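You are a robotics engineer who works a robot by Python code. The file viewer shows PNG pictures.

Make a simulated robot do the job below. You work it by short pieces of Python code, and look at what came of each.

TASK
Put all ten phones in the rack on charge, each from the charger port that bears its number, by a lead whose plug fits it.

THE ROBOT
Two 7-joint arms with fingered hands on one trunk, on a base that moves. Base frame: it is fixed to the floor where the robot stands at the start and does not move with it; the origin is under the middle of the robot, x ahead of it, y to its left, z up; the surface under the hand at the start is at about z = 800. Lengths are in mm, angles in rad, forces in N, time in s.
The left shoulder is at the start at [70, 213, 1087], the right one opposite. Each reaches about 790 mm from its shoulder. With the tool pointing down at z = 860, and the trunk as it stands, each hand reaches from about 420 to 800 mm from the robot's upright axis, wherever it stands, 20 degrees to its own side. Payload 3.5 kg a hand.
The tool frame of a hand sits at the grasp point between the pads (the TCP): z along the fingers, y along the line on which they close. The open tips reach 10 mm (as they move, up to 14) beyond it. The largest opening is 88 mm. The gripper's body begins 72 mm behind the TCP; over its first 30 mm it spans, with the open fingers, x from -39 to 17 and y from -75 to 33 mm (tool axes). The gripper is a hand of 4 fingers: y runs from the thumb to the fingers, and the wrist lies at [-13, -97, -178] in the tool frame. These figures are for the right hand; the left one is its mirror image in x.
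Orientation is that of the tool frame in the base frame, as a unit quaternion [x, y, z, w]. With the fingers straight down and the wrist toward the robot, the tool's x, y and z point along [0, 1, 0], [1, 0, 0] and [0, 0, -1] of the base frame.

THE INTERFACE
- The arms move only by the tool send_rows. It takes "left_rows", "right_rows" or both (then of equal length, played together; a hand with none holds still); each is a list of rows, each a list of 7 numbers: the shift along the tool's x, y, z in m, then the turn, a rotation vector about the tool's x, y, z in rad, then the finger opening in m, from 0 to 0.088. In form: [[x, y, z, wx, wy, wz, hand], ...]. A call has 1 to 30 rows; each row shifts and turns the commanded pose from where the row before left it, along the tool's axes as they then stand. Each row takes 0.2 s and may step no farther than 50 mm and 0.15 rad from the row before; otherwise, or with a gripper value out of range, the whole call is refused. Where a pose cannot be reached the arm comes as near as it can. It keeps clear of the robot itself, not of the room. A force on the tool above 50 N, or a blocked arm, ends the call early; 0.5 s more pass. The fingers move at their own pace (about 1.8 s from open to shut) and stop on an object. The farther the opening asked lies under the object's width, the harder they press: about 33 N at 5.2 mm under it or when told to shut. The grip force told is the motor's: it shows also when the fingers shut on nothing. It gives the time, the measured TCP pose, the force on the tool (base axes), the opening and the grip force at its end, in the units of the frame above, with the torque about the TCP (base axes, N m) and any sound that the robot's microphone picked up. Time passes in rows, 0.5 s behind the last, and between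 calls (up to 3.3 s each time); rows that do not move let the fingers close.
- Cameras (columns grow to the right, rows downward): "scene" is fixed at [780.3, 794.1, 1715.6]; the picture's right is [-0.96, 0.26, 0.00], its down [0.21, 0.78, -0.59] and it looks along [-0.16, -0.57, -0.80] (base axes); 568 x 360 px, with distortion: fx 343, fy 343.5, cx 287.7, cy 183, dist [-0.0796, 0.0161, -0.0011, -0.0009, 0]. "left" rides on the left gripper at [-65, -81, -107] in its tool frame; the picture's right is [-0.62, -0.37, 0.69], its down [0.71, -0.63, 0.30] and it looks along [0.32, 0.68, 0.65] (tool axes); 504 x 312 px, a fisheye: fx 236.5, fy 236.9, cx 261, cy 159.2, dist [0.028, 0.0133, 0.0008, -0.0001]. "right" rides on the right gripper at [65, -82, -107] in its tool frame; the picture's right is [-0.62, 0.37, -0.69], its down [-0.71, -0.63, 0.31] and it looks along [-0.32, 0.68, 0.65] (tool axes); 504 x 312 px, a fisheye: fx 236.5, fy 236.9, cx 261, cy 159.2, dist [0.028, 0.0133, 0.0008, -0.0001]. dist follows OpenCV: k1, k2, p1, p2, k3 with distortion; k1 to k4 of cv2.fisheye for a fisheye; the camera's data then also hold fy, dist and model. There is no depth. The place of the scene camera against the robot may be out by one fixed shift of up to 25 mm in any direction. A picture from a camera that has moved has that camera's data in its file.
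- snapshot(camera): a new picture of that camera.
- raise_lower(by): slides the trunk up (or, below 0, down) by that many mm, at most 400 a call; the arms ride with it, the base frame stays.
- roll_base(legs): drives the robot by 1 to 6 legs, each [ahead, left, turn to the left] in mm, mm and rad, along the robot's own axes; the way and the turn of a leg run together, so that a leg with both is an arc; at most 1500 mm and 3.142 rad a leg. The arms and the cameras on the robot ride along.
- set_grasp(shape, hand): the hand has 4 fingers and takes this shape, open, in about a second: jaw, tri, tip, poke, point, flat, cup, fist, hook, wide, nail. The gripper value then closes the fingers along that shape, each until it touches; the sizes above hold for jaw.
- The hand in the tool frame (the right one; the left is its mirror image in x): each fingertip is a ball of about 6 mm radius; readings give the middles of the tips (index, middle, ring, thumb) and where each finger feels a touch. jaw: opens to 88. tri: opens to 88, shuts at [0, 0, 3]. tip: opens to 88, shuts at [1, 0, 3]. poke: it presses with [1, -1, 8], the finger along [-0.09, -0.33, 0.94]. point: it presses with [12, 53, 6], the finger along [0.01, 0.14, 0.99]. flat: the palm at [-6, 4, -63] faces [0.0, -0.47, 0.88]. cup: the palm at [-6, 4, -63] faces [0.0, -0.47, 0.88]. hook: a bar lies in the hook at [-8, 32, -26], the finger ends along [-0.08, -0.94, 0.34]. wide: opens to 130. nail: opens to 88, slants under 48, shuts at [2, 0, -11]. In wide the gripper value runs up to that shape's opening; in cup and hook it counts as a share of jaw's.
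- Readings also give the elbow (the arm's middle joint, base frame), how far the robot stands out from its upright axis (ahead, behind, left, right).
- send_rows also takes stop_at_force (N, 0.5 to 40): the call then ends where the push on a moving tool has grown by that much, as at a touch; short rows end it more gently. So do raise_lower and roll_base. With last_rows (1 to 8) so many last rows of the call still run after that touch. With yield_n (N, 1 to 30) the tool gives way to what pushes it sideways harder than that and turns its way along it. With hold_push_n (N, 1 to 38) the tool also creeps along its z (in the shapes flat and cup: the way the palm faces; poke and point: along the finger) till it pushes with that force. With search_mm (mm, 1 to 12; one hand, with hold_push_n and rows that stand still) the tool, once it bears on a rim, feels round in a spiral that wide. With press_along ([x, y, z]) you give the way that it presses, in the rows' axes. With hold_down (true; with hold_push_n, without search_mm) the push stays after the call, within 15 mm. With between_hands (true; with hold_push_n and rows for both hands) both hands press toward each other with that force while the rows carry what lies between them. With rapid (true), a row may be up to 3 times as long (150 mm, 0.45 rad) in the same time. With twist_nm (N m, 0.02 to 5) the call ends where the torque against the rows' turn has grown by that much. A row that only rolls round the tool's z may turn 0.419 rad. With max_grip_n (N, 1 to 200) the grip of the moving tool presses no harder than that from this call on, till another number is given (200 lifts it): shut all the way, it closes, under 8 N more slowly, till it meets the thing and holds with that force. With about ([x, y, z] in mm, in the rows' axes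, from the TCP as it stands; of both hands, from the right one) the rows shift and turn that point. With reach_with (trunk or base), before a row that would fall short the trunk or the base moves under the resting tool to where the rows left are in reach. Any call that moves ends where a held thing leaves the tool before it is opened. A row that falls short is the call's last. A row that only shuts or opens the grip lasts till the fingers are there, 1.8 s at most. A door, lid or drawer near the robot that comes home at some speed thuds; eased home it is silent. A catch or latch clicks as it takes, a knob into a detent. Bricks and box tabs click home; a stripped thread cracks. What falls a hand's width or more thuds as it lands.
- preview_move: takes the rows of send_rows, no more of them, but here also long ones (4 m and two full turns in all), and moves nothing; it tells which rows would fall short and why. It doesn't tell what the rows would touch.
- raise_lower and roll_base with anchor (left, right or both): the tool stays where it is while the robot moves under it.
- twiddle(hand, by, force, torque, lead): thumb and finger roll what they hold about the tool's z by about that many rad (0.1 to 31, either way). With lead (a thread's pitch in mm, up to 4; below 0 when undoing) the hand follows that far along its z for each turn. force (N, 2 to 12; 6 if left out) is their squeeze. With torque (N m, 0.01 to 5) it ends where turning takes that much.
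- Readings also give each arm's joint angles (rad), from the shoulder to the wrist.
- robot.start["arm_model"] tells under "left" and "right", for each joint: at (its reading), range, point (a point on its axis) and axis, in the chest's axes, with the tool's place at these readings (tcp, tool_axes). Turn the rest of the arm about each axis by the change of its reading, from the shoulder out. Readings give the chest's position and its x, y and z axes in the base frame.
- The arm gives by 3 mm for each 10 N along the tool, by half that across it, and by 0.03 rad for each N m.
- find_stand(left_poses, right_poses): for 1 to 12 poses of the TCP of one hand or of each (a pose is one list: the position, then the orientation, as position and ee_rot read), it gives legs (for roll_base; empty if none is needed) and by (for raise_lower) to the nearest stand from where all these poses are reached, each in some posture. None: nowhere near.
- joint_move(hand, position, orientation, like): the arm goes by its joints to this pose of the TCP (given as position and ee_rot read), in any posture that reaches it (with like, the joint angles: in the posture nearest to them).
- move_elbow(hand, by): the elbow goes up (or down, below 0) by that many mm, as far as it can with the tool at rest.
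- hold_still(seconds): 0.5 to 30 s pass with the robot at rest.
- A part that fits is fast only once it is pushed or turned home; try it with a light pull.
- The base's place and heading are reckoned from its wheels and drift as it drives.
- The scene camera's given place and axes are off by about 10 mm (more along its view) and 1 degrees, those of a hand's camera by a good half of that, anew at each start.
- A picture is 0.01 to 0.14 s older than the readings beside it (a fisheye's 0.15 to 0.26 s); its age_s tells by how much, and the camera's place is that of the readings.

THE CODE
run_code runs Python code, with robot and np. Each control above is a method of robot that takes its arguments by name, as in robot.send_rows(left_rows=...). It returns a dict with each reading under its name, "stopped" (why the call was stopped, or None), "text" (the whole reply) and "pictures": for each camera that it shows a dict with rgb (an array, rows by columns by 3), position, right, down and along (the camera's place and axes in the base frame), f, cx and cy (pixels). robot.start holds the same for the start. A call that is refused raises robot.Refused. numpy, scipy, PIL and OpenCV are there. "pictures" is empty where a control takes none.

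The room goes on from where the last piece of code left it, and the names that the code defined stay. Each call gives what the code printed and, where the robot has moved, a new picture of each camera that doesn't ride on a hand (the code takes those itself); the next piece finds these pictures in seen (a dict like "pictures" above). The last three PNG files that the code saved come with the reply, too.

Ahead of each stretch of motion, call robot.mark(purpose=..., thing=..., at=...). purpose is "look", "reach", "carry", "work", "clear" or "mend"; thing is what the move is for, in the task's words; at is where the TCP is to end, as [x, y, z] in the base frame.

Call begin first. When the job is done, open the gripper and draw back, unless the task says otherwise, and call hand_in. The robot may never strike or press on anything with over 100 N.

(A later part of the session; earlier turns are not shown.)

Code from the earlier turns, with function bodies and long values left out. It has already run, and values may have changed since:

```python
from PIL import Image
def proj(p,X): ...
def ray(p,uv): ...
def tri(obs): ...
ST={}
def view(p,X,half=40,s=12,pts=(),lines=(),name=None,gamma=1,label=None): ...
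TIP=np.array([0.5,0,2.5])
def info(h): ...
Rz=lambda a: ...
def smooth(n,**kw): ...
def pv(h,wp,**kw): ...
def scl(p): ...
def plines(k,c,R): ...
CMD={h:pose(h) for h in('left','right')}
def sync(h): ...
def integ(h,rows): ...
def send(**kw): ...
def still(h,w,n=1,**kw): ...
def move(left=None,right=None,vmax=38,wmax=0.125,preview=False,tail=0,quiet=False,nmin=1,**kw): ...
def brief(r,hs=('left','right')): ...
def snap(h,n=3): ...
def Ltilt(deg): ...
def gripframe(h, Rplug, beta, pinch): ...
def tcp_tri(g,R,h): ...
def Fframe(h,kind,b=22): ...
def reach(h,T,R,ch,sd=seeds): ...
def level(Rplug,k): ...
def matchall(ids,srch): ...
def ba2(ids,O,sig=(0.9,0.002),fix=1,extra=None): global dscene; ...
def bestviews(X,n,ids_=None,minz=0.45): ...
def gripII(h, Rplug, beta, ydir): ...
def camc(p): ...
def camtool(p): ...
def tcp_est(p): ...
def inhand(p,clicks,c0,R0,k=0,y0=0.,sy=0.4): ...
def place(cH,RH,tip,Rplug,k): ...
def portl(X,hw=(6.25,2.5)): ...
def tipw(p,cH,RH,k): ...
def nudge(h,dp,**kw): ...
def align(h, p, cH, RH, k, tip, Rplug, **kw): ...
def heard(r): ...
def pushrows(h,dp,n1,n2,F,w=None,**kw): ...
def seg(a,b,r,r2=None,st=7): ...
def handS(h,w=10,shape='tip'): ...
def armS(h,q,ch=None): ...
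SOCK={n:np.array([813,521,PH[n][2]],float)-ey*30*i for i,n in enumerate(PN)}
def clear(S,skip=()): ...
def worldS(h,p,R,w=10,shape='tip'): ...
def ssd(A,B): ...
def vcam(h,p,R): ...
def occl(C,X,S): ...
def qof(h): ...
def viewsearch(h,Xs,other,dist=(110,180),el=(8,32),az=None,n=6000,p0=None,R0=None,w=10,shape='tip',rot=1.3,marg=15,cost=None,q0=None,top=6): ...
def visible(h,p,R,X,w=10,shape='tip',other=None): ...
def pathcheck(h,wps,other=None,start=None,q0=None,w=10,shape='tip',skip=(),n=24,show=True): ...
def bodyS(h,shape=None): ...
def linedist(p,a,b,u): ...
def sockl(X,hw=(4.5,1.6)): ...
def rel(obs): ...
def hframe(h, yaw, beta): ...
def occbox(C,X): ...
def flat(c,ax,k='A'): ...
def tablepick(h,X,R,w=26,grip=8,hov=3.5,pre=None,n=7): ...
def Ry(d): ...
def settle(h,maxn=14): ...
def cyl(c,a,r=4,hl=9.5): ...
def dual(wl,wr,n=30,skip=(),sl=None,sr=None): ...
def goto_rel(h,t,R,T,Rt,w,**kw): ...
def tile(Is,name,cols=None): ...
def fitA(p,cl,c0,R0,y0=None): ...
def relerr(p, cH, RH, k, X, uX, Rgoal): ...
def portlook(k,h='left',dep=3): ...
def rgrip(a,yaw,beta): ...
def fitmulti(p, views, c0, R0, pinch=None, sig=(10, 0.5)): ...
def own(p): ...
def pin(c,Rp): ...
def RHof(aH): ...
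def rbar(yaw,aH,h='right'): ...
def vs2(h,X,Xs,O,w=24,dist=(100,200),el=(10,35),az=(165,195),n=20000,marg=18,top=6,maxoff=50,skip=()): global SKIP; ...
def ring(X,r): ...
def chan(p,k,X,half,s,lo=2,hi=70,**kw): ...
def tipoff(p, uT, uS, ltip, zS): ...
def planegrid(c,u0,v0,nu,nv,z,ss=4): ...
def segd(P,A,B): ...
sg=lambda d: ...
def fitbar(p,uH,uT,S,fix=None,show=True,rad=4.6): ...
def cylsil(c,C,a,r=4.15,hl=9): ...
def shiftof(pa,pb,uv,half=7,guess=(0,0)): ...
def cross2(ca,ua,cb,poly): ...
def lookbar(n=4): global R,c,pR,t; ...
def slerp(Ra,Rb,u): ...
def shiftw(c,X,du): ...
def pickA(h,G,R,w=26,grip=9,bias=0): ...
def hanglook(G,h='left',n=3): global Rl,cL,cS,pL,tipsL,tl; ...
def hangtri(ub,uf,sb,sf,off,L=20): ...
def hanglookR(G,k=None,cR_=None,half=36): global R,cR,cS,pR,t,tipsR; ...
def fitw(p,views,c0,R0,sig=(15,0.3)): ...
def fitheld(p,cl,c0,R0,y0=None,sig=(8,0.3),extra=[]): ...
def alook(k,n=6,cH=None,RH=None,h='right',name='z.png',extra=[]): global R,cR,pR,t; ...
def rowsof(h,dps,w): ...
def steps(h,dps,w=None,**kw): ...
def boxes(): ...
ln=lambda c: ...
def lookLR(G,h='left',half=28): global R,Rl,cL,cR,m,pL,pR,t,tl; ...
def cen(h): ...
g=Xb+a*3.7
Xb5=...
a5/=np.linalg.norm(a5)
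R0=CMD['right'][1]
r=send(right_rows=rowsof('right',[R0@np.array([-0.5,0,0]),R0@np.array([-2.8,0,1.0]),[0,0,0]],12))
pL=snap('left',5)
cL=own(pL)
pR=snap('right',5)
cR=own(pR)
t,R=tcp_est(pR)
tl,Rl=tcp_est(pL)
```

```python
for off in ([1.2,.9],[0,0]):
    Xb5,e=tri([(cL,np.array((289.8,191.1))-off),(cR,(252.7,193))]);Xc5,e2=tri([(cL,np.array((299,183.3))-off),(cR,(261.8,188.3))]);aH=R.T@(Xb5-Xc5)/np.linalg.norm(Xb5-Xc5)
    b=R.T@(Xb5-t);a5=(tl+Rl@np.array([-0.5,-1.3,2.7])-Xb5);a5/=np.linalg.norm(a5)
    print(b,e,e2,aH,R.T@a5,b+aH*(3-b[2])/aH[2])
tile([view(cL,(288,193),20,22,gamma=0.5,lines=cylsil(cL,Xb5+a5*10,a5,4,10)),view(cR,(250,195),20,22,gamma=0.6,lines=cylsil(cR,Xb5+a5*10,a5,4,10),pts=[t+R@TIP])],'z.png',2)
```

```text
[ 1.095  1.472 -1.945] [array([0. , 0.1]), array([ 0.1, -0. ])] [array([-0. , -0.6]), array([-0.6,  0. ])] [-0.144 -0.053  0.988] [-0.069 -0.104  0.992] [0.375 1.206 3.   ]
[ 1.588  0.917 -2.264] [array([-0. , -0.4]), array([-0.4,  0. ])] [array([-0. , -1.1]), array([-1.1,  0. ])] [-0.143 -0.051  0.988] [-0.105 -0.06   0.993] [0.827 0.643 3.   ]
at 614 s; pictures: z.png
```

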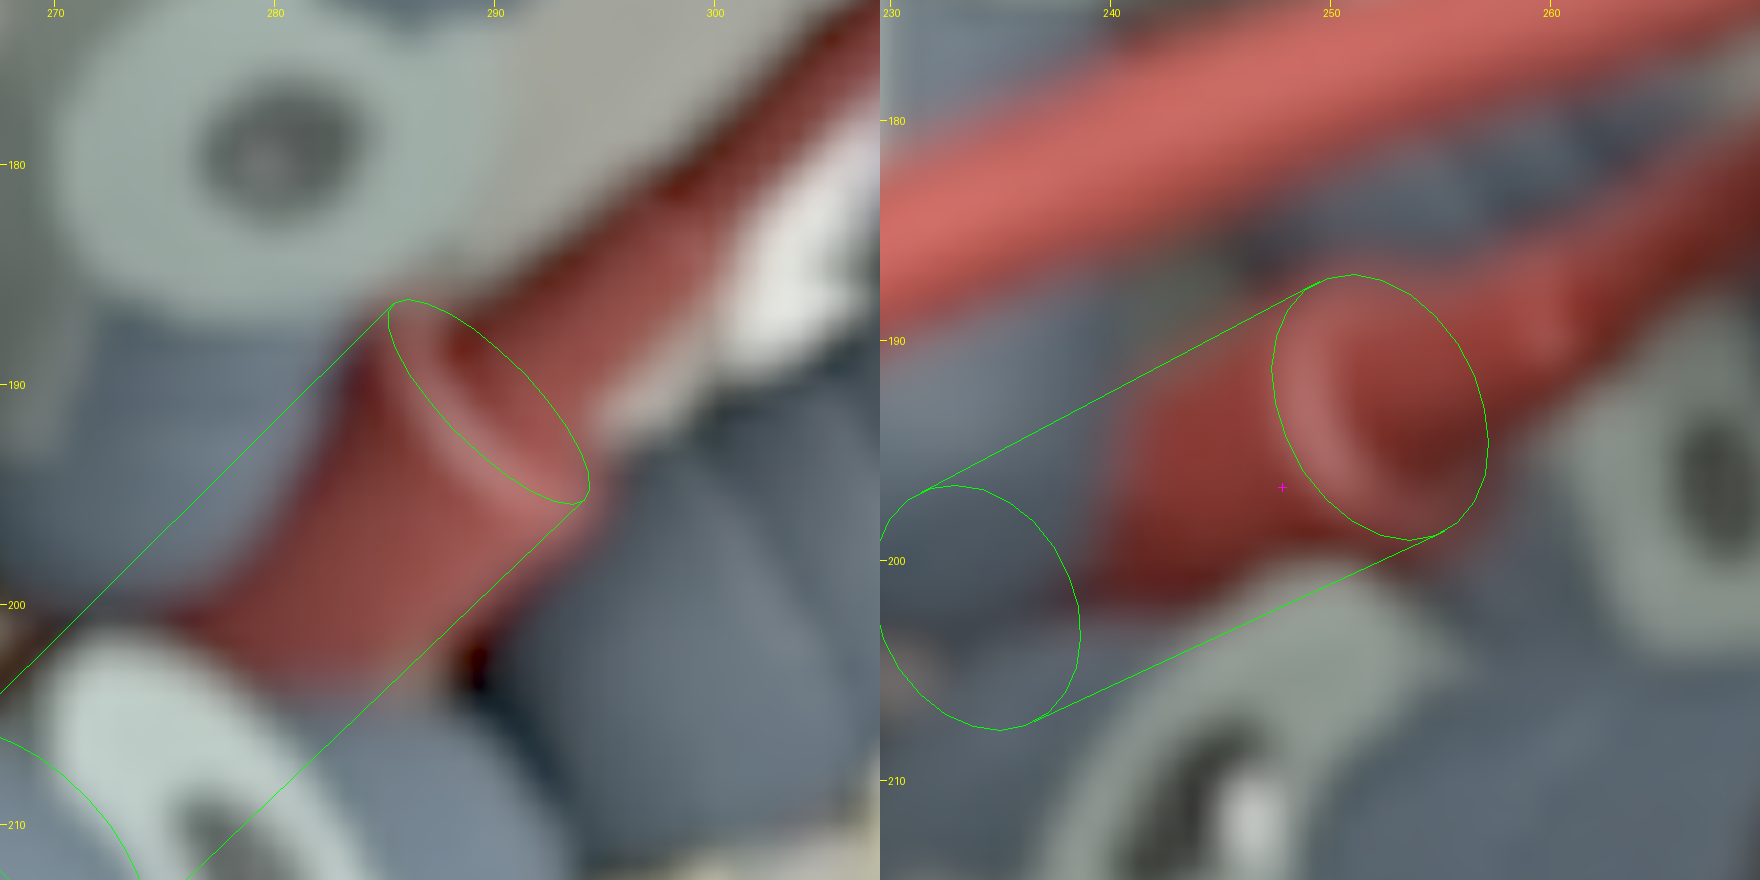

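```python
r=still('right',0,1,max_grip_n=5);brief(r);info('right');cen('right');info('left');cen('left')
pL=snap('left',3);cL=own(pL);pR=snap('right',3);cR=own(pR);t,R=tcp_est(pR);tl,Rl=tcp_est(pL)
tile([view(cL,(288,193),20,22,gamma=0.5),view(cR,(250,195),20,22,gamma=0.6)],'z.png',2)
```

```text
t 615.1 stopped=None
 left p=[756.4, 428.7, 1080.1] F=[-0.14, -0.53, -0.03] w=3.3 g=5.8 q=[ 1.7   0.49  1.02  1.02 -0.36 -0.76  0.22]
   touch [[-0.6, 3.0, 3.2], None, None, [-1.7, -5.4, 1.6]]
 right p=[757.0, 424.8, 1092.5] F=[0.62, 0.32, 0.56] w=0.0 g=4.9 q=[ 1.92  0.23  1.18  0.91  0.43 -0.78 -1.23]
   touch [[1.2, 3.2, 3.6], None, None, [-0.3, -6.1, 2.6]]
  tips [[0.7, 5.8, 4.5], [0.3, -10.8, 2.5]] mid [ 755.   424.2 1088.7] touch [[1.2, 3.2, 3.6], None, None, [-0.3, -6.1, 2.6]]
  offset in pinch [-0.12  0.11 -0.86] w 0.0
  tips [[-0.3, 7.5, 2.8], [-0.3, -10.2, 2.8]] mid [ 754.1  426.6 1080. ] touch [[-0.6, 3.0, 3.2], None, None, [-1.7, -5.4, 1.6]]
  offset in pinch [-1.42  0.   -0.67] w 3.3
at 615 s; pictures: scene, z.png
```

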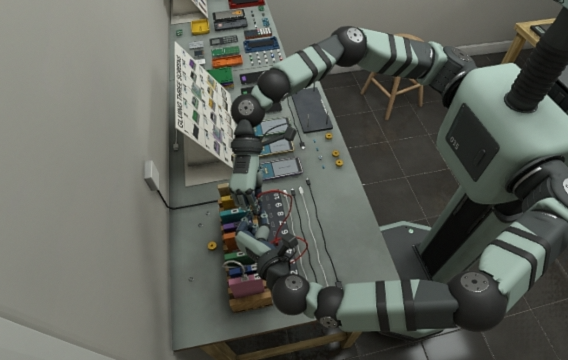

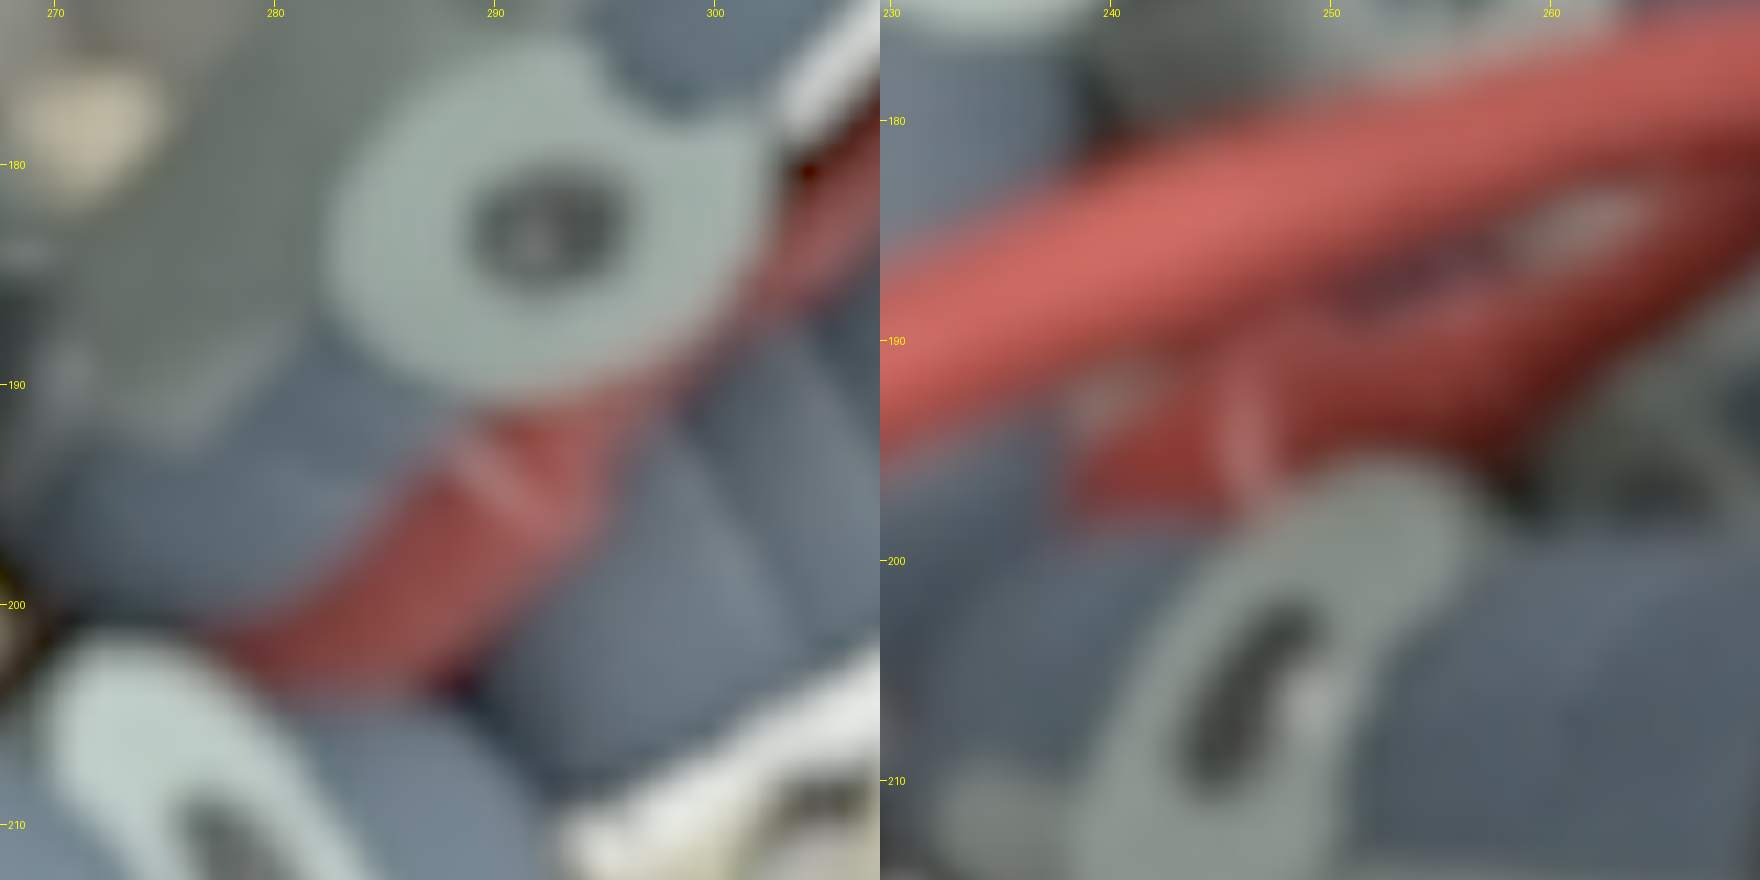

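```python
r=still('left',12,2);brief(r);info('right');cen('right')
pL=snap('left',3);cL=own(pL);pR=snap('right',3);cR=own(pR);t,R=tcp_est(pR);tl,Rl=tcp_est(pL)
tile([view(cL,(282,200),24,18,gamma=0.5),view(cR,(246,197),24,18,gamma=0.6)],'z.png',2)
```

```text
t 616.8 stopped=None
 left p=[757.3, 428.9, 1080.6] F=[-0.27, -0.26, -0.5] w=9.0 g=0.0 q=[ 1.7   0.49  1.02  1.02 -0.36 -0.76  0.22]
 right p=[755.8, 425.0, 1091.9] F=[0.5, 0.31, 0.59] w=0.0 g=4.7 q=[ 1.92  0.23  1.18  0.91  0.43 -0.78 -1.23]
   touch [[0.8, 2.5, 4.1], None, None, [0.2, -7.7, 3.0]]
  tips [[0.9, 4.4, 3.4], [0.3, -10.8, 2.5]] mid [ 753.4  423.7 1088.5] touch [[0.8, 2.5, 4.1], None, None, [0.2, -7.7, 3.0]]
  offset in pinch [-0.21 -0.05  0.94] w 0.0
at 617 s; pictures: scene, z.png
```

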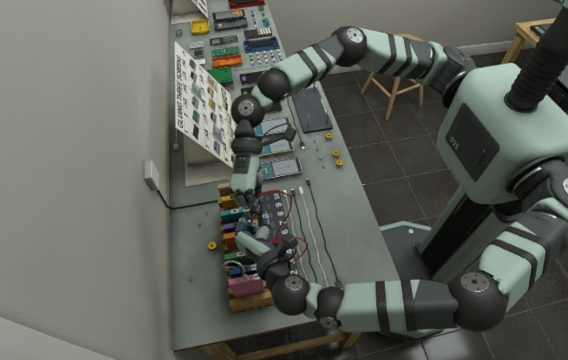

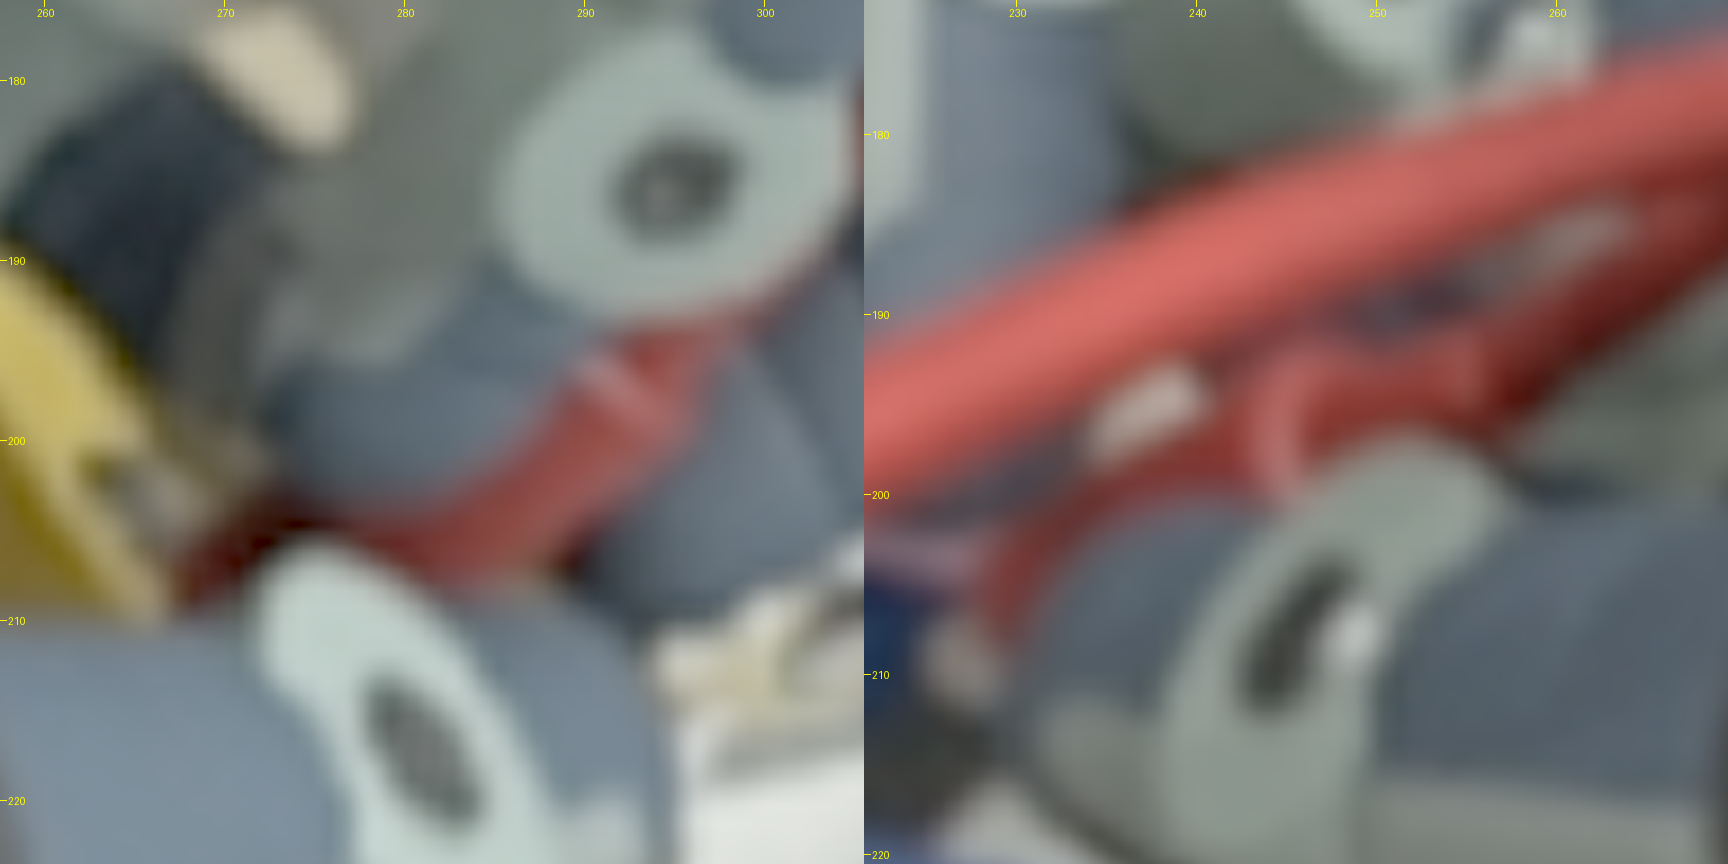

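```python
R0=CMD['left'][1]
robot.mark(purpose='clear',thing='red lead for phone 5',at=list(map(float,CMD['left'][0]-R0[:,2]*40)))
r=send(left_rows=rowsof('left',[R0@np.array([1.5,0,-4]),R0@np.array([1.5,0,-11]),R0@np.array([0,0,-15]),R0@np.array([0,0,-10])],15));brief(r);info('right');cen('right')
pL=snap('left',3);cL=own(pL);pR=snap('right',3);cR=own(pR);t,R=tcp_est(pR);tl,Rl=tcp_est(pL)
tile([view(cL,t+R[:,2]*10,24,18,gamma=0.5),view(cR,(243,200),24,18,gamma=0.6)],'z.png',2)
```

```text
t 618.6 stopped=None
 left p=[770.4, 465.8, 1084.9] F=[0.5, -1.0, -0.4] w=11.6 g=0.2 q=[ 1.66  0.49  1.06  0.87 -0.37 -0.9   0.23]
 right p=[755.8, 425.2, 1091.9] F=[-1.0, 0.1, 0.8] w=0.0 g=5.5 q=[ 1.92  0.23  1.18  0.91  0.43 -0.78 -1.23]
   touch [[0.7, 1.5, 3.9], None, None, [1.0, -7.1, 2.8]]
  tips [[0.4, 6.2, 4.0], [1.2, -10.8, 2.8]] mid [ 753.7  424.9 1088.3] touch [[0.7, 1.5, 3.9], None, None, [1.0, -7.1, 2.8]]
  offset in pinch [ 0.04  0.   -0.02] w 0.0
at 619 s; pictures: scene, z.png
```

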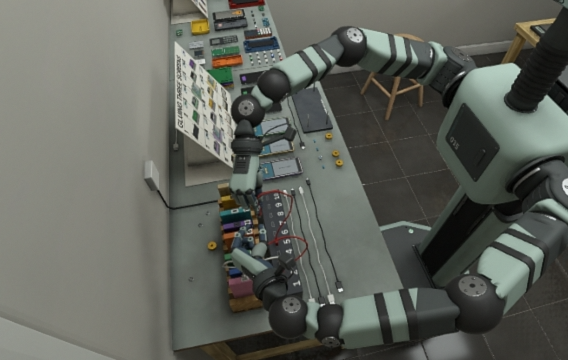

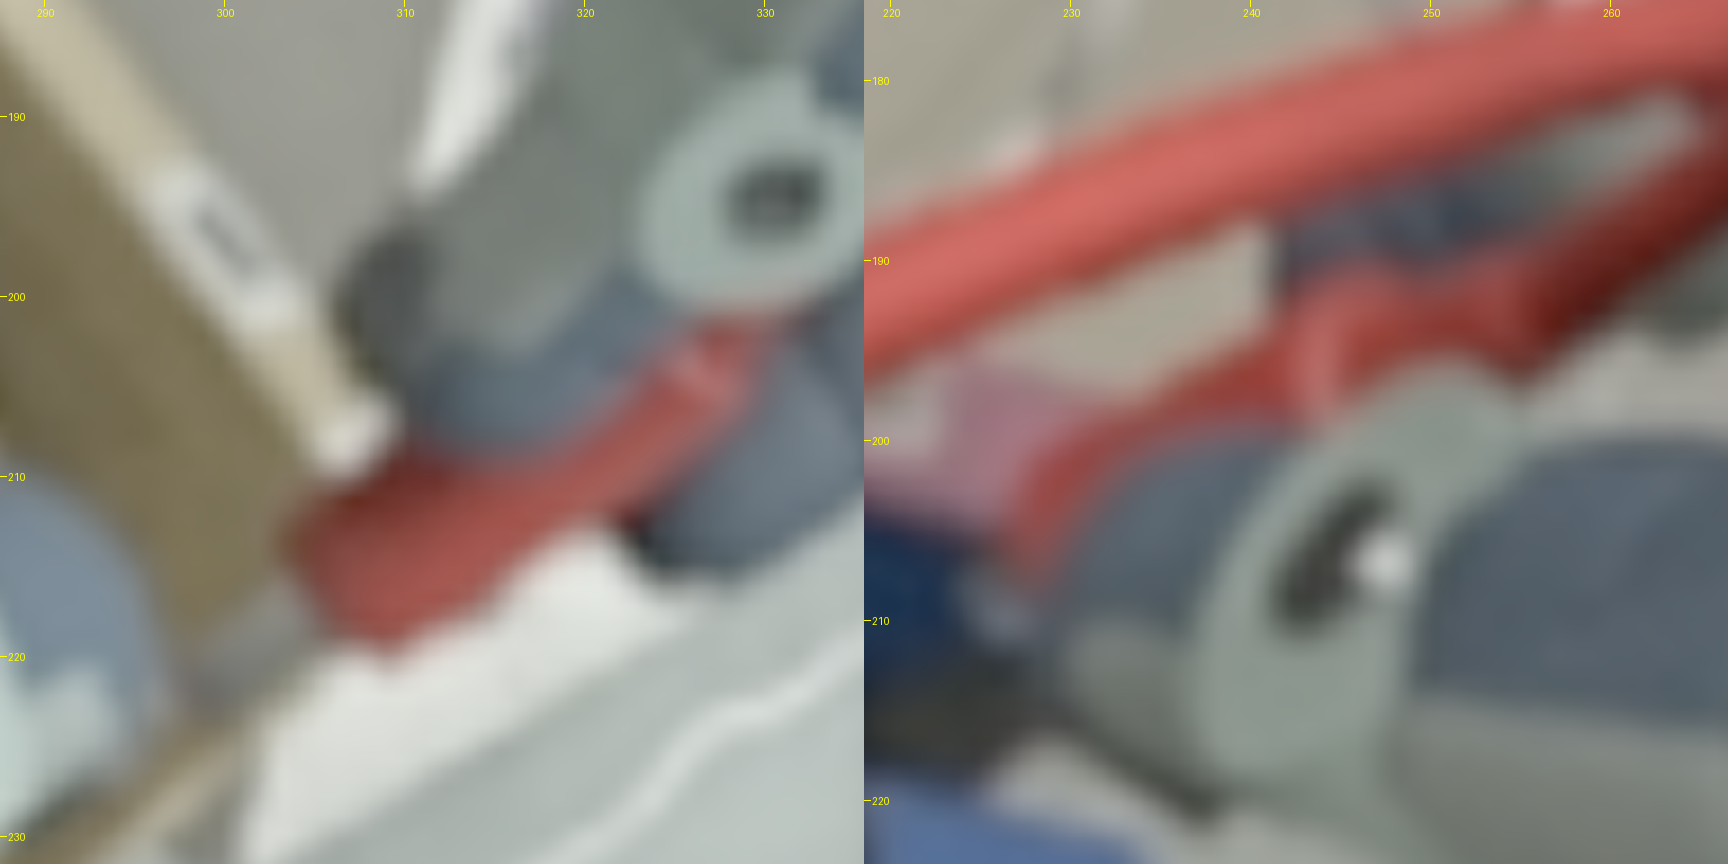

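```python
Xb6,e=tri([(cL,(327.6-1,203.2-.7)),(cR,(247.6,196))]);Xf6,e2=tri([(cL,(306.5-1,216.8-.7)),(cR,(231.5,204.7))]);Xt6,e3=tri([(cL,(298.7-1,221.8-.7)),(cR,(225.8,208.5))])
for X,e_ in((Xb6,e),(Xf6,e2),(Xt6,e3)): print((R.T@(X-t)).round(1),e_)
print(ST['left_fingertips'],ST['left_torque'] if 'left_torque' in ST else [k for k in ST])
print(ssd(bodyS('left'),bodyS('right')))
tile([Image.fromarray(np.asarray(pL['rgb']).clip(0,255).astype(np.uint8)).resize((1512,936),Image.BICUBIC),Image.fromarray(np.asarray(pR['rgb']).clip(0,255).astype(np.uint8)).resize((1512,936),Image.BICUBIC)],'h.png',1)
```

```text
[ 3.6 -3.3 -1.6] [array([-0. , -0.6]), array([-0.7, -0. ])]
[-0.5 -2.6 18.5] [array([0. , 0.1]), array([0.2, 0. ])]
[-2.3 -2.9 26.5] [array([0.1, 0.5]), array([0.5, 0.1])]
[[-0.8, 12.5, 4.2], [8.9, -2.6, -39.5], [21.6, -6.2, -46.7], [-0.4, -14.2, 3.4]] ['stopped', 'text', 't', 'left_position', 'left_ee_rot', 'left_contact_force', 'left_wrist_torque', 'left_width', 'left_grip_force', 'left_shape', 'left_fingertips', 'left_joint angles', 'left_elbow', 'right_position', 'right_ee_rot', 'right_contact_force', 'right_wrist_torque', 'right_width', 'right_grip_force', 'right_shape', 'right_fingertips', 'right_joint angles', 'right_elbow', 'trunk travel left (down, up)', 'robot x, y, heading', 'stands out', 'chest position', 'chest axes', "right joints allow a turn about the tool's z of", 'stopped in row 6 (right hand)', 'stopped in row 15 (right hand)', 'stopped (right hand)', "left joints allow a turn about the tool's z of", 'stopped in row 6 (left hand)', 'stopped in row 4 (left hand)', 'right hand out of reach, approached as far as the arm can', 'heard', 'stopped in row 11 (right hand)', 'stopped in row 3 (right hand)', 'stopped in row 3 (left hand)', 'stopped in row 1 (left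 hand)', 'stopped in row 7 (right hand)', 'right_touch']
23.156353958389182
at 619 s; pictures: h.png
```

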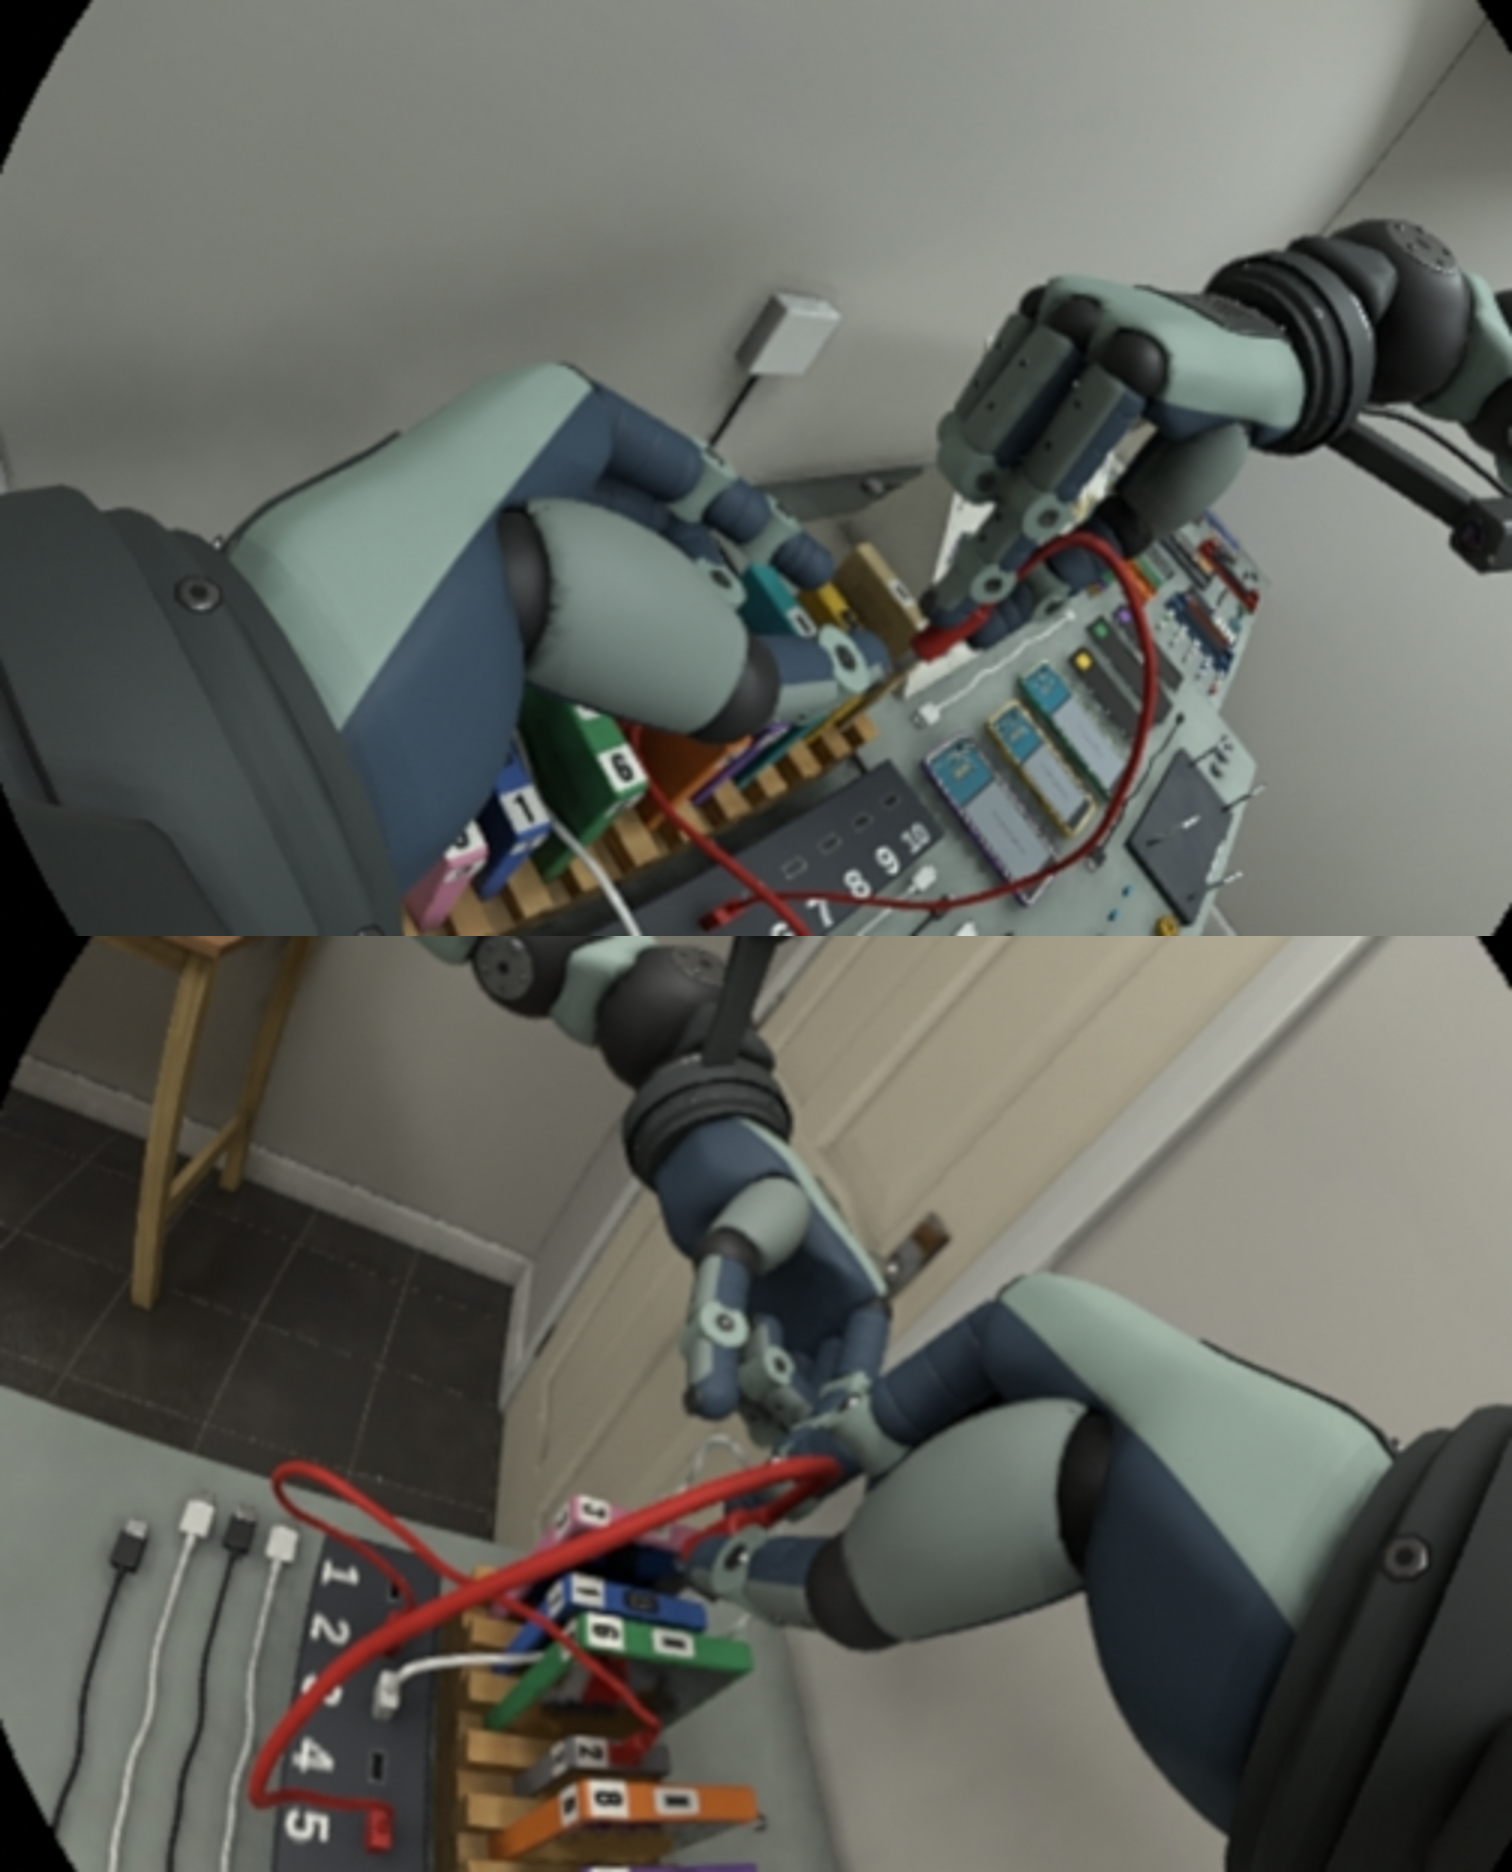

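```python
aH=np.array([-0.18,0.01,0.984]);ltip=np.array([-2.4,-2.6,26.6]);S=SOCK['brown']
Rg=rbar(0,aH);Rg=Rz(np.radians(8)-np.arctan2(Rg[1,1],Rg[0,1]))@Rg
TH=S+[0,0,6.5]-Rg@ltip;print(TH,clear(worldS('right',TH-[0,0,9],Rg,5),('brown',)))
wr=[(np.array([790,352,1045.]),slerp(R,Rg,.6),0),(TH+[0,0,40],Rg,0),(TH,Rg,0)]
Tq=pathcheck('right',wr,w=5,skip=('brown',));print(pv('right',wr))
assert Tq[:,7].max()<2
robot.mark(purpose='carry',thing='barrel plug of the red lead to phone 5',at=list(map(float,TH)))
r=smooth(16,right=wr,tail=1);info('right');cen('right')
pR=snap('right',6);cR=own(pR);t,R=tcp_est(pR)
tile([view(cR,(238,203),24,19,gamma=0.5,lines=[ring(S,3.3)],pts=[t+R@ltip]),chan(cR,(.3,.6,.1),(224,210),14,33)],'z.png',2)
```

```text
[809.988 308.457 958.37 ] (np.float64(13.5), 'teal')
right rows 8 hand (np.float64(14.7), 'teal', np.float64(1.0)) arm (np.float64(90.1), 'tan') other 999 ikerr 0.0 margin 0.62 [ 1.81  0.26  1.09  0.98  0.72 -0.14 -0.75]
every row is in reach
t 622.1 stopped=None
 right p=[809.1, 311.2, 959.4] F=[0.2, 0.5, 0.3] w=0.0 g=4.7 q=[ 1.79  0.28  1.15  1.    0.75 -0.1  -0.8 ]
   touch [[1.1, 1.7, 4.3], None, None, [0.8, -7.7, 2.8]]
  err right [-0.9  2.7  1. ] [ 0.2 -0.3  0.3]
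  tips [[0.4, 6.2, 4.0], [1.2, -10.8, 2.8]] mid [806.6 312.3 956.2] touch [[1.1, 1.7, 4.3], None, None, [0.8, -7.7, 2.8]]
  offset in pinch [ 0.2  -0.01  0.33] w 0.0
at 622 s; pictures: scene, z.png
```

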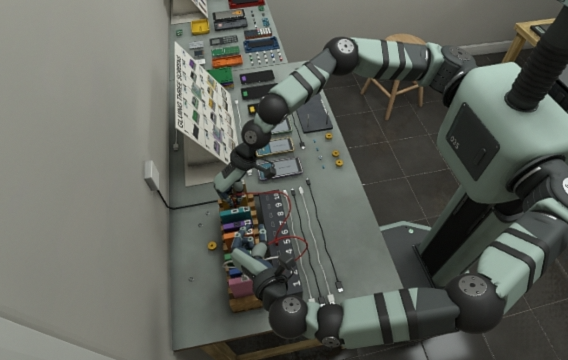

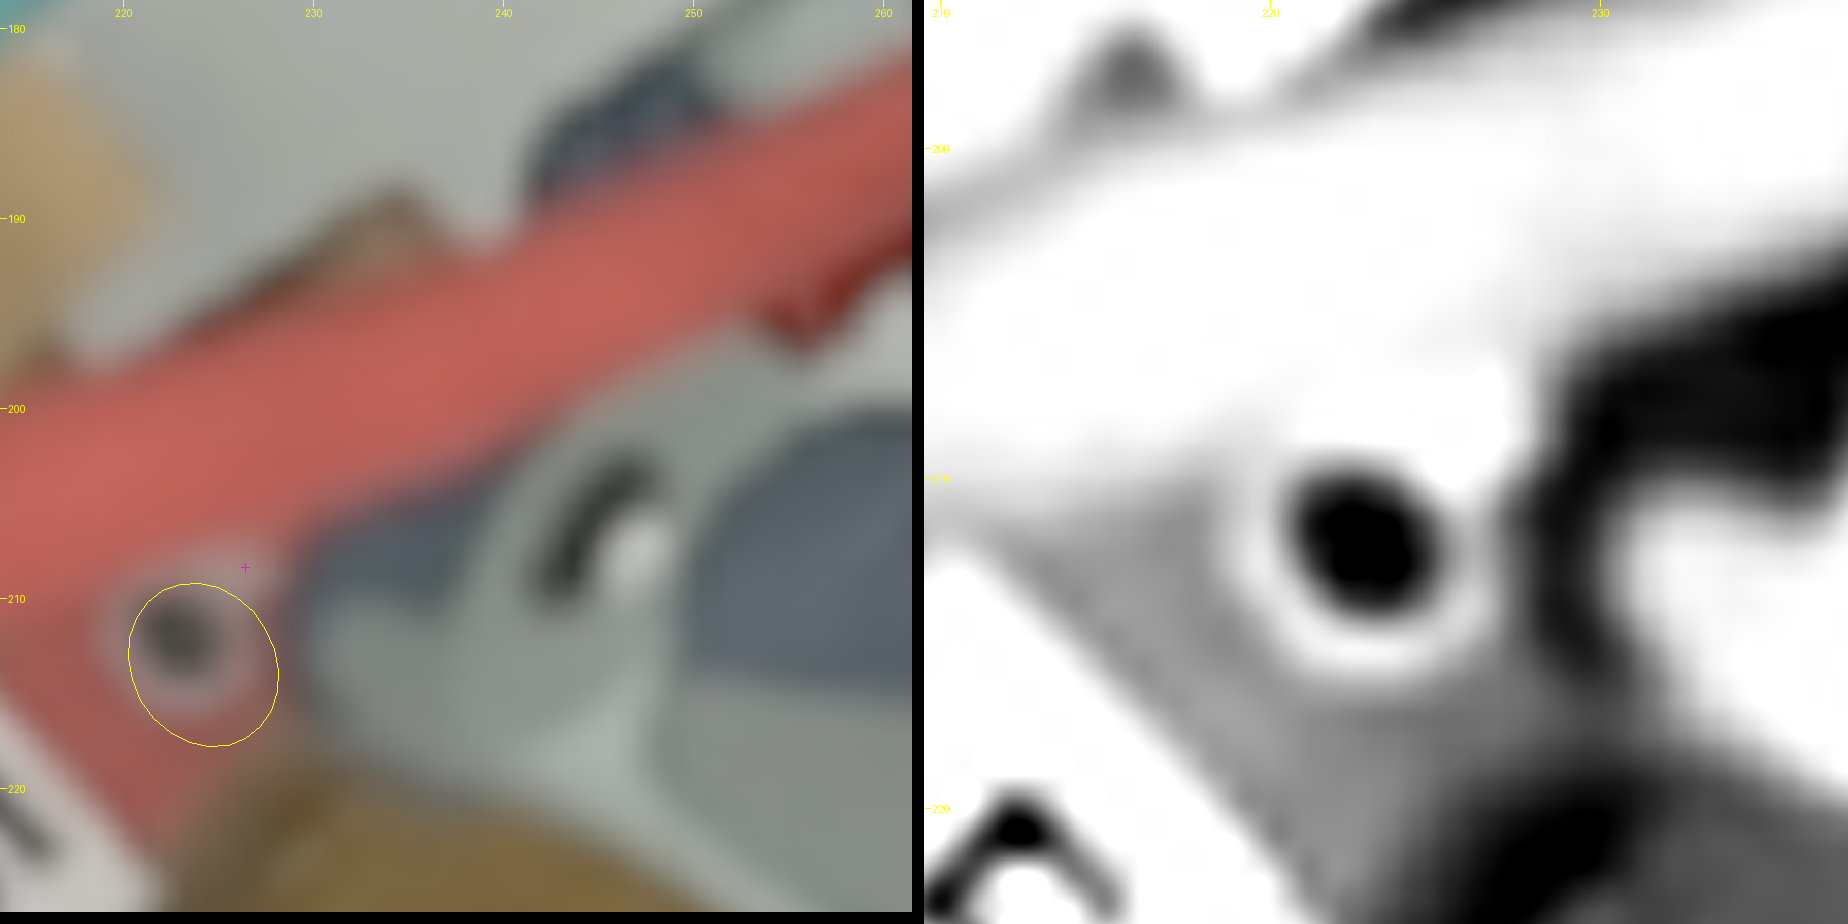

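```python
Tw,Sw=tipoff(pR,(225.8,208.6),(222.9,211.8),ltip,S[2]);print(Sw-S, ray(cR,(225.8,208.6)))
pL=snap('left',3);cL=own(pL)
tile([chan(cR,(0,.5,.5),(224,210),10,45,lo=2,hi=98),view(cL,S+[0,0,15],30,15,gamma=0.6,pts=[Tw,Sw])],'z.png',2)
```

```text
tip [806.3 313.4 932.7] in hand [-2.2 -2.9 26.9] sock [807.  312.1 925.3] tip-sock [-0.7  1.3  7.4]
[0.181 1.611 0.   ] [ 0.509 -0.156 -0.846]
at 622 s; pictures: z.png
```

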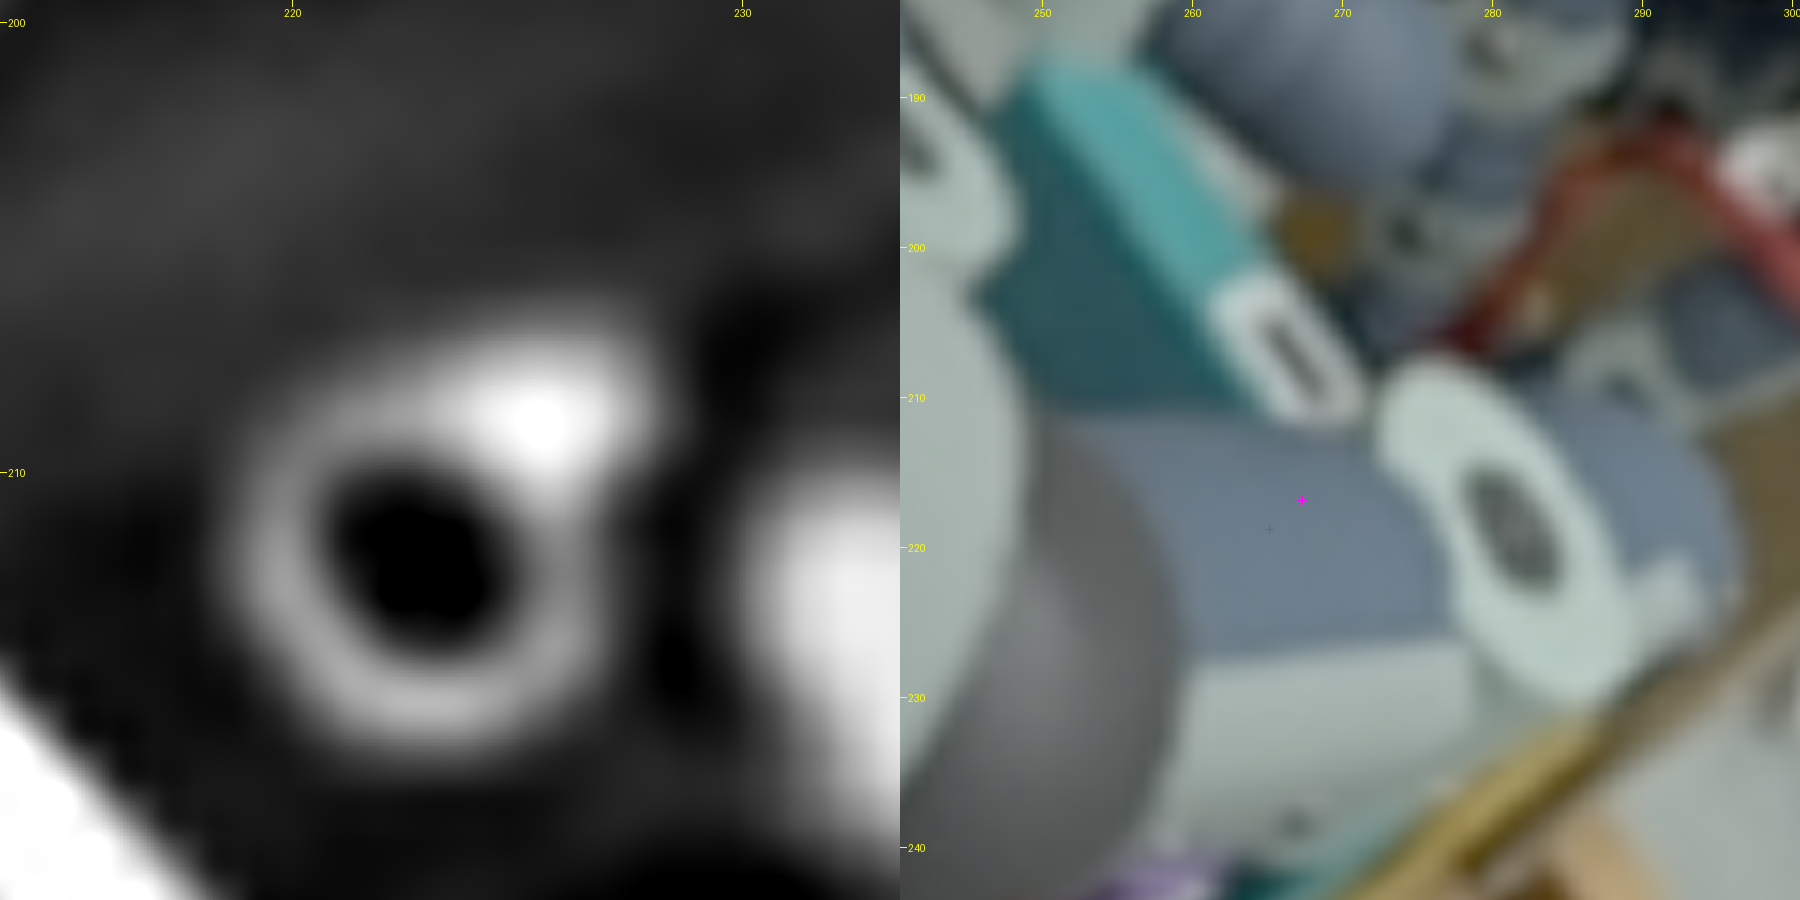

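```python
robot.mark(purpose='work',thing='barrel plug into phone 5',at=list(map(float,CMD['right'][0]+[0.7,-1.1,-14])))
r=nudge('right',[0.7,-1.1,-4.8],nmin=3,tail=1,quiet=True);info('right');cen('right')
pR=snap('right',6);cR=own(pR);t,R=tcp_est(pR);print(t+R@np.array([-2.2,-2.9,26.9])-Sw,proj(cR,Sw))
tile([chan(cR,(0,.5,.5),(224,210),10,45,lo=2,hi=98),view(cR,(228,207),15,30,gamma=0.6,lines=[ring(Sw,3.3)])],'z.png',2)
```

```text
tips [[0.4, 6.2, 4.0], [1.2, -10.8, 2.8]] mid [807.5 311.2 951.2] touch [[1.4, 3.5, 4.0], None, None, [1.1, -6.2, 3.0]]
  offset in pinch [0.82 0.03 0.06] w 0.0
[0.163 0.096 2.104] [224.434 209.575]
at 623 s; pictures: scene, z.png
```

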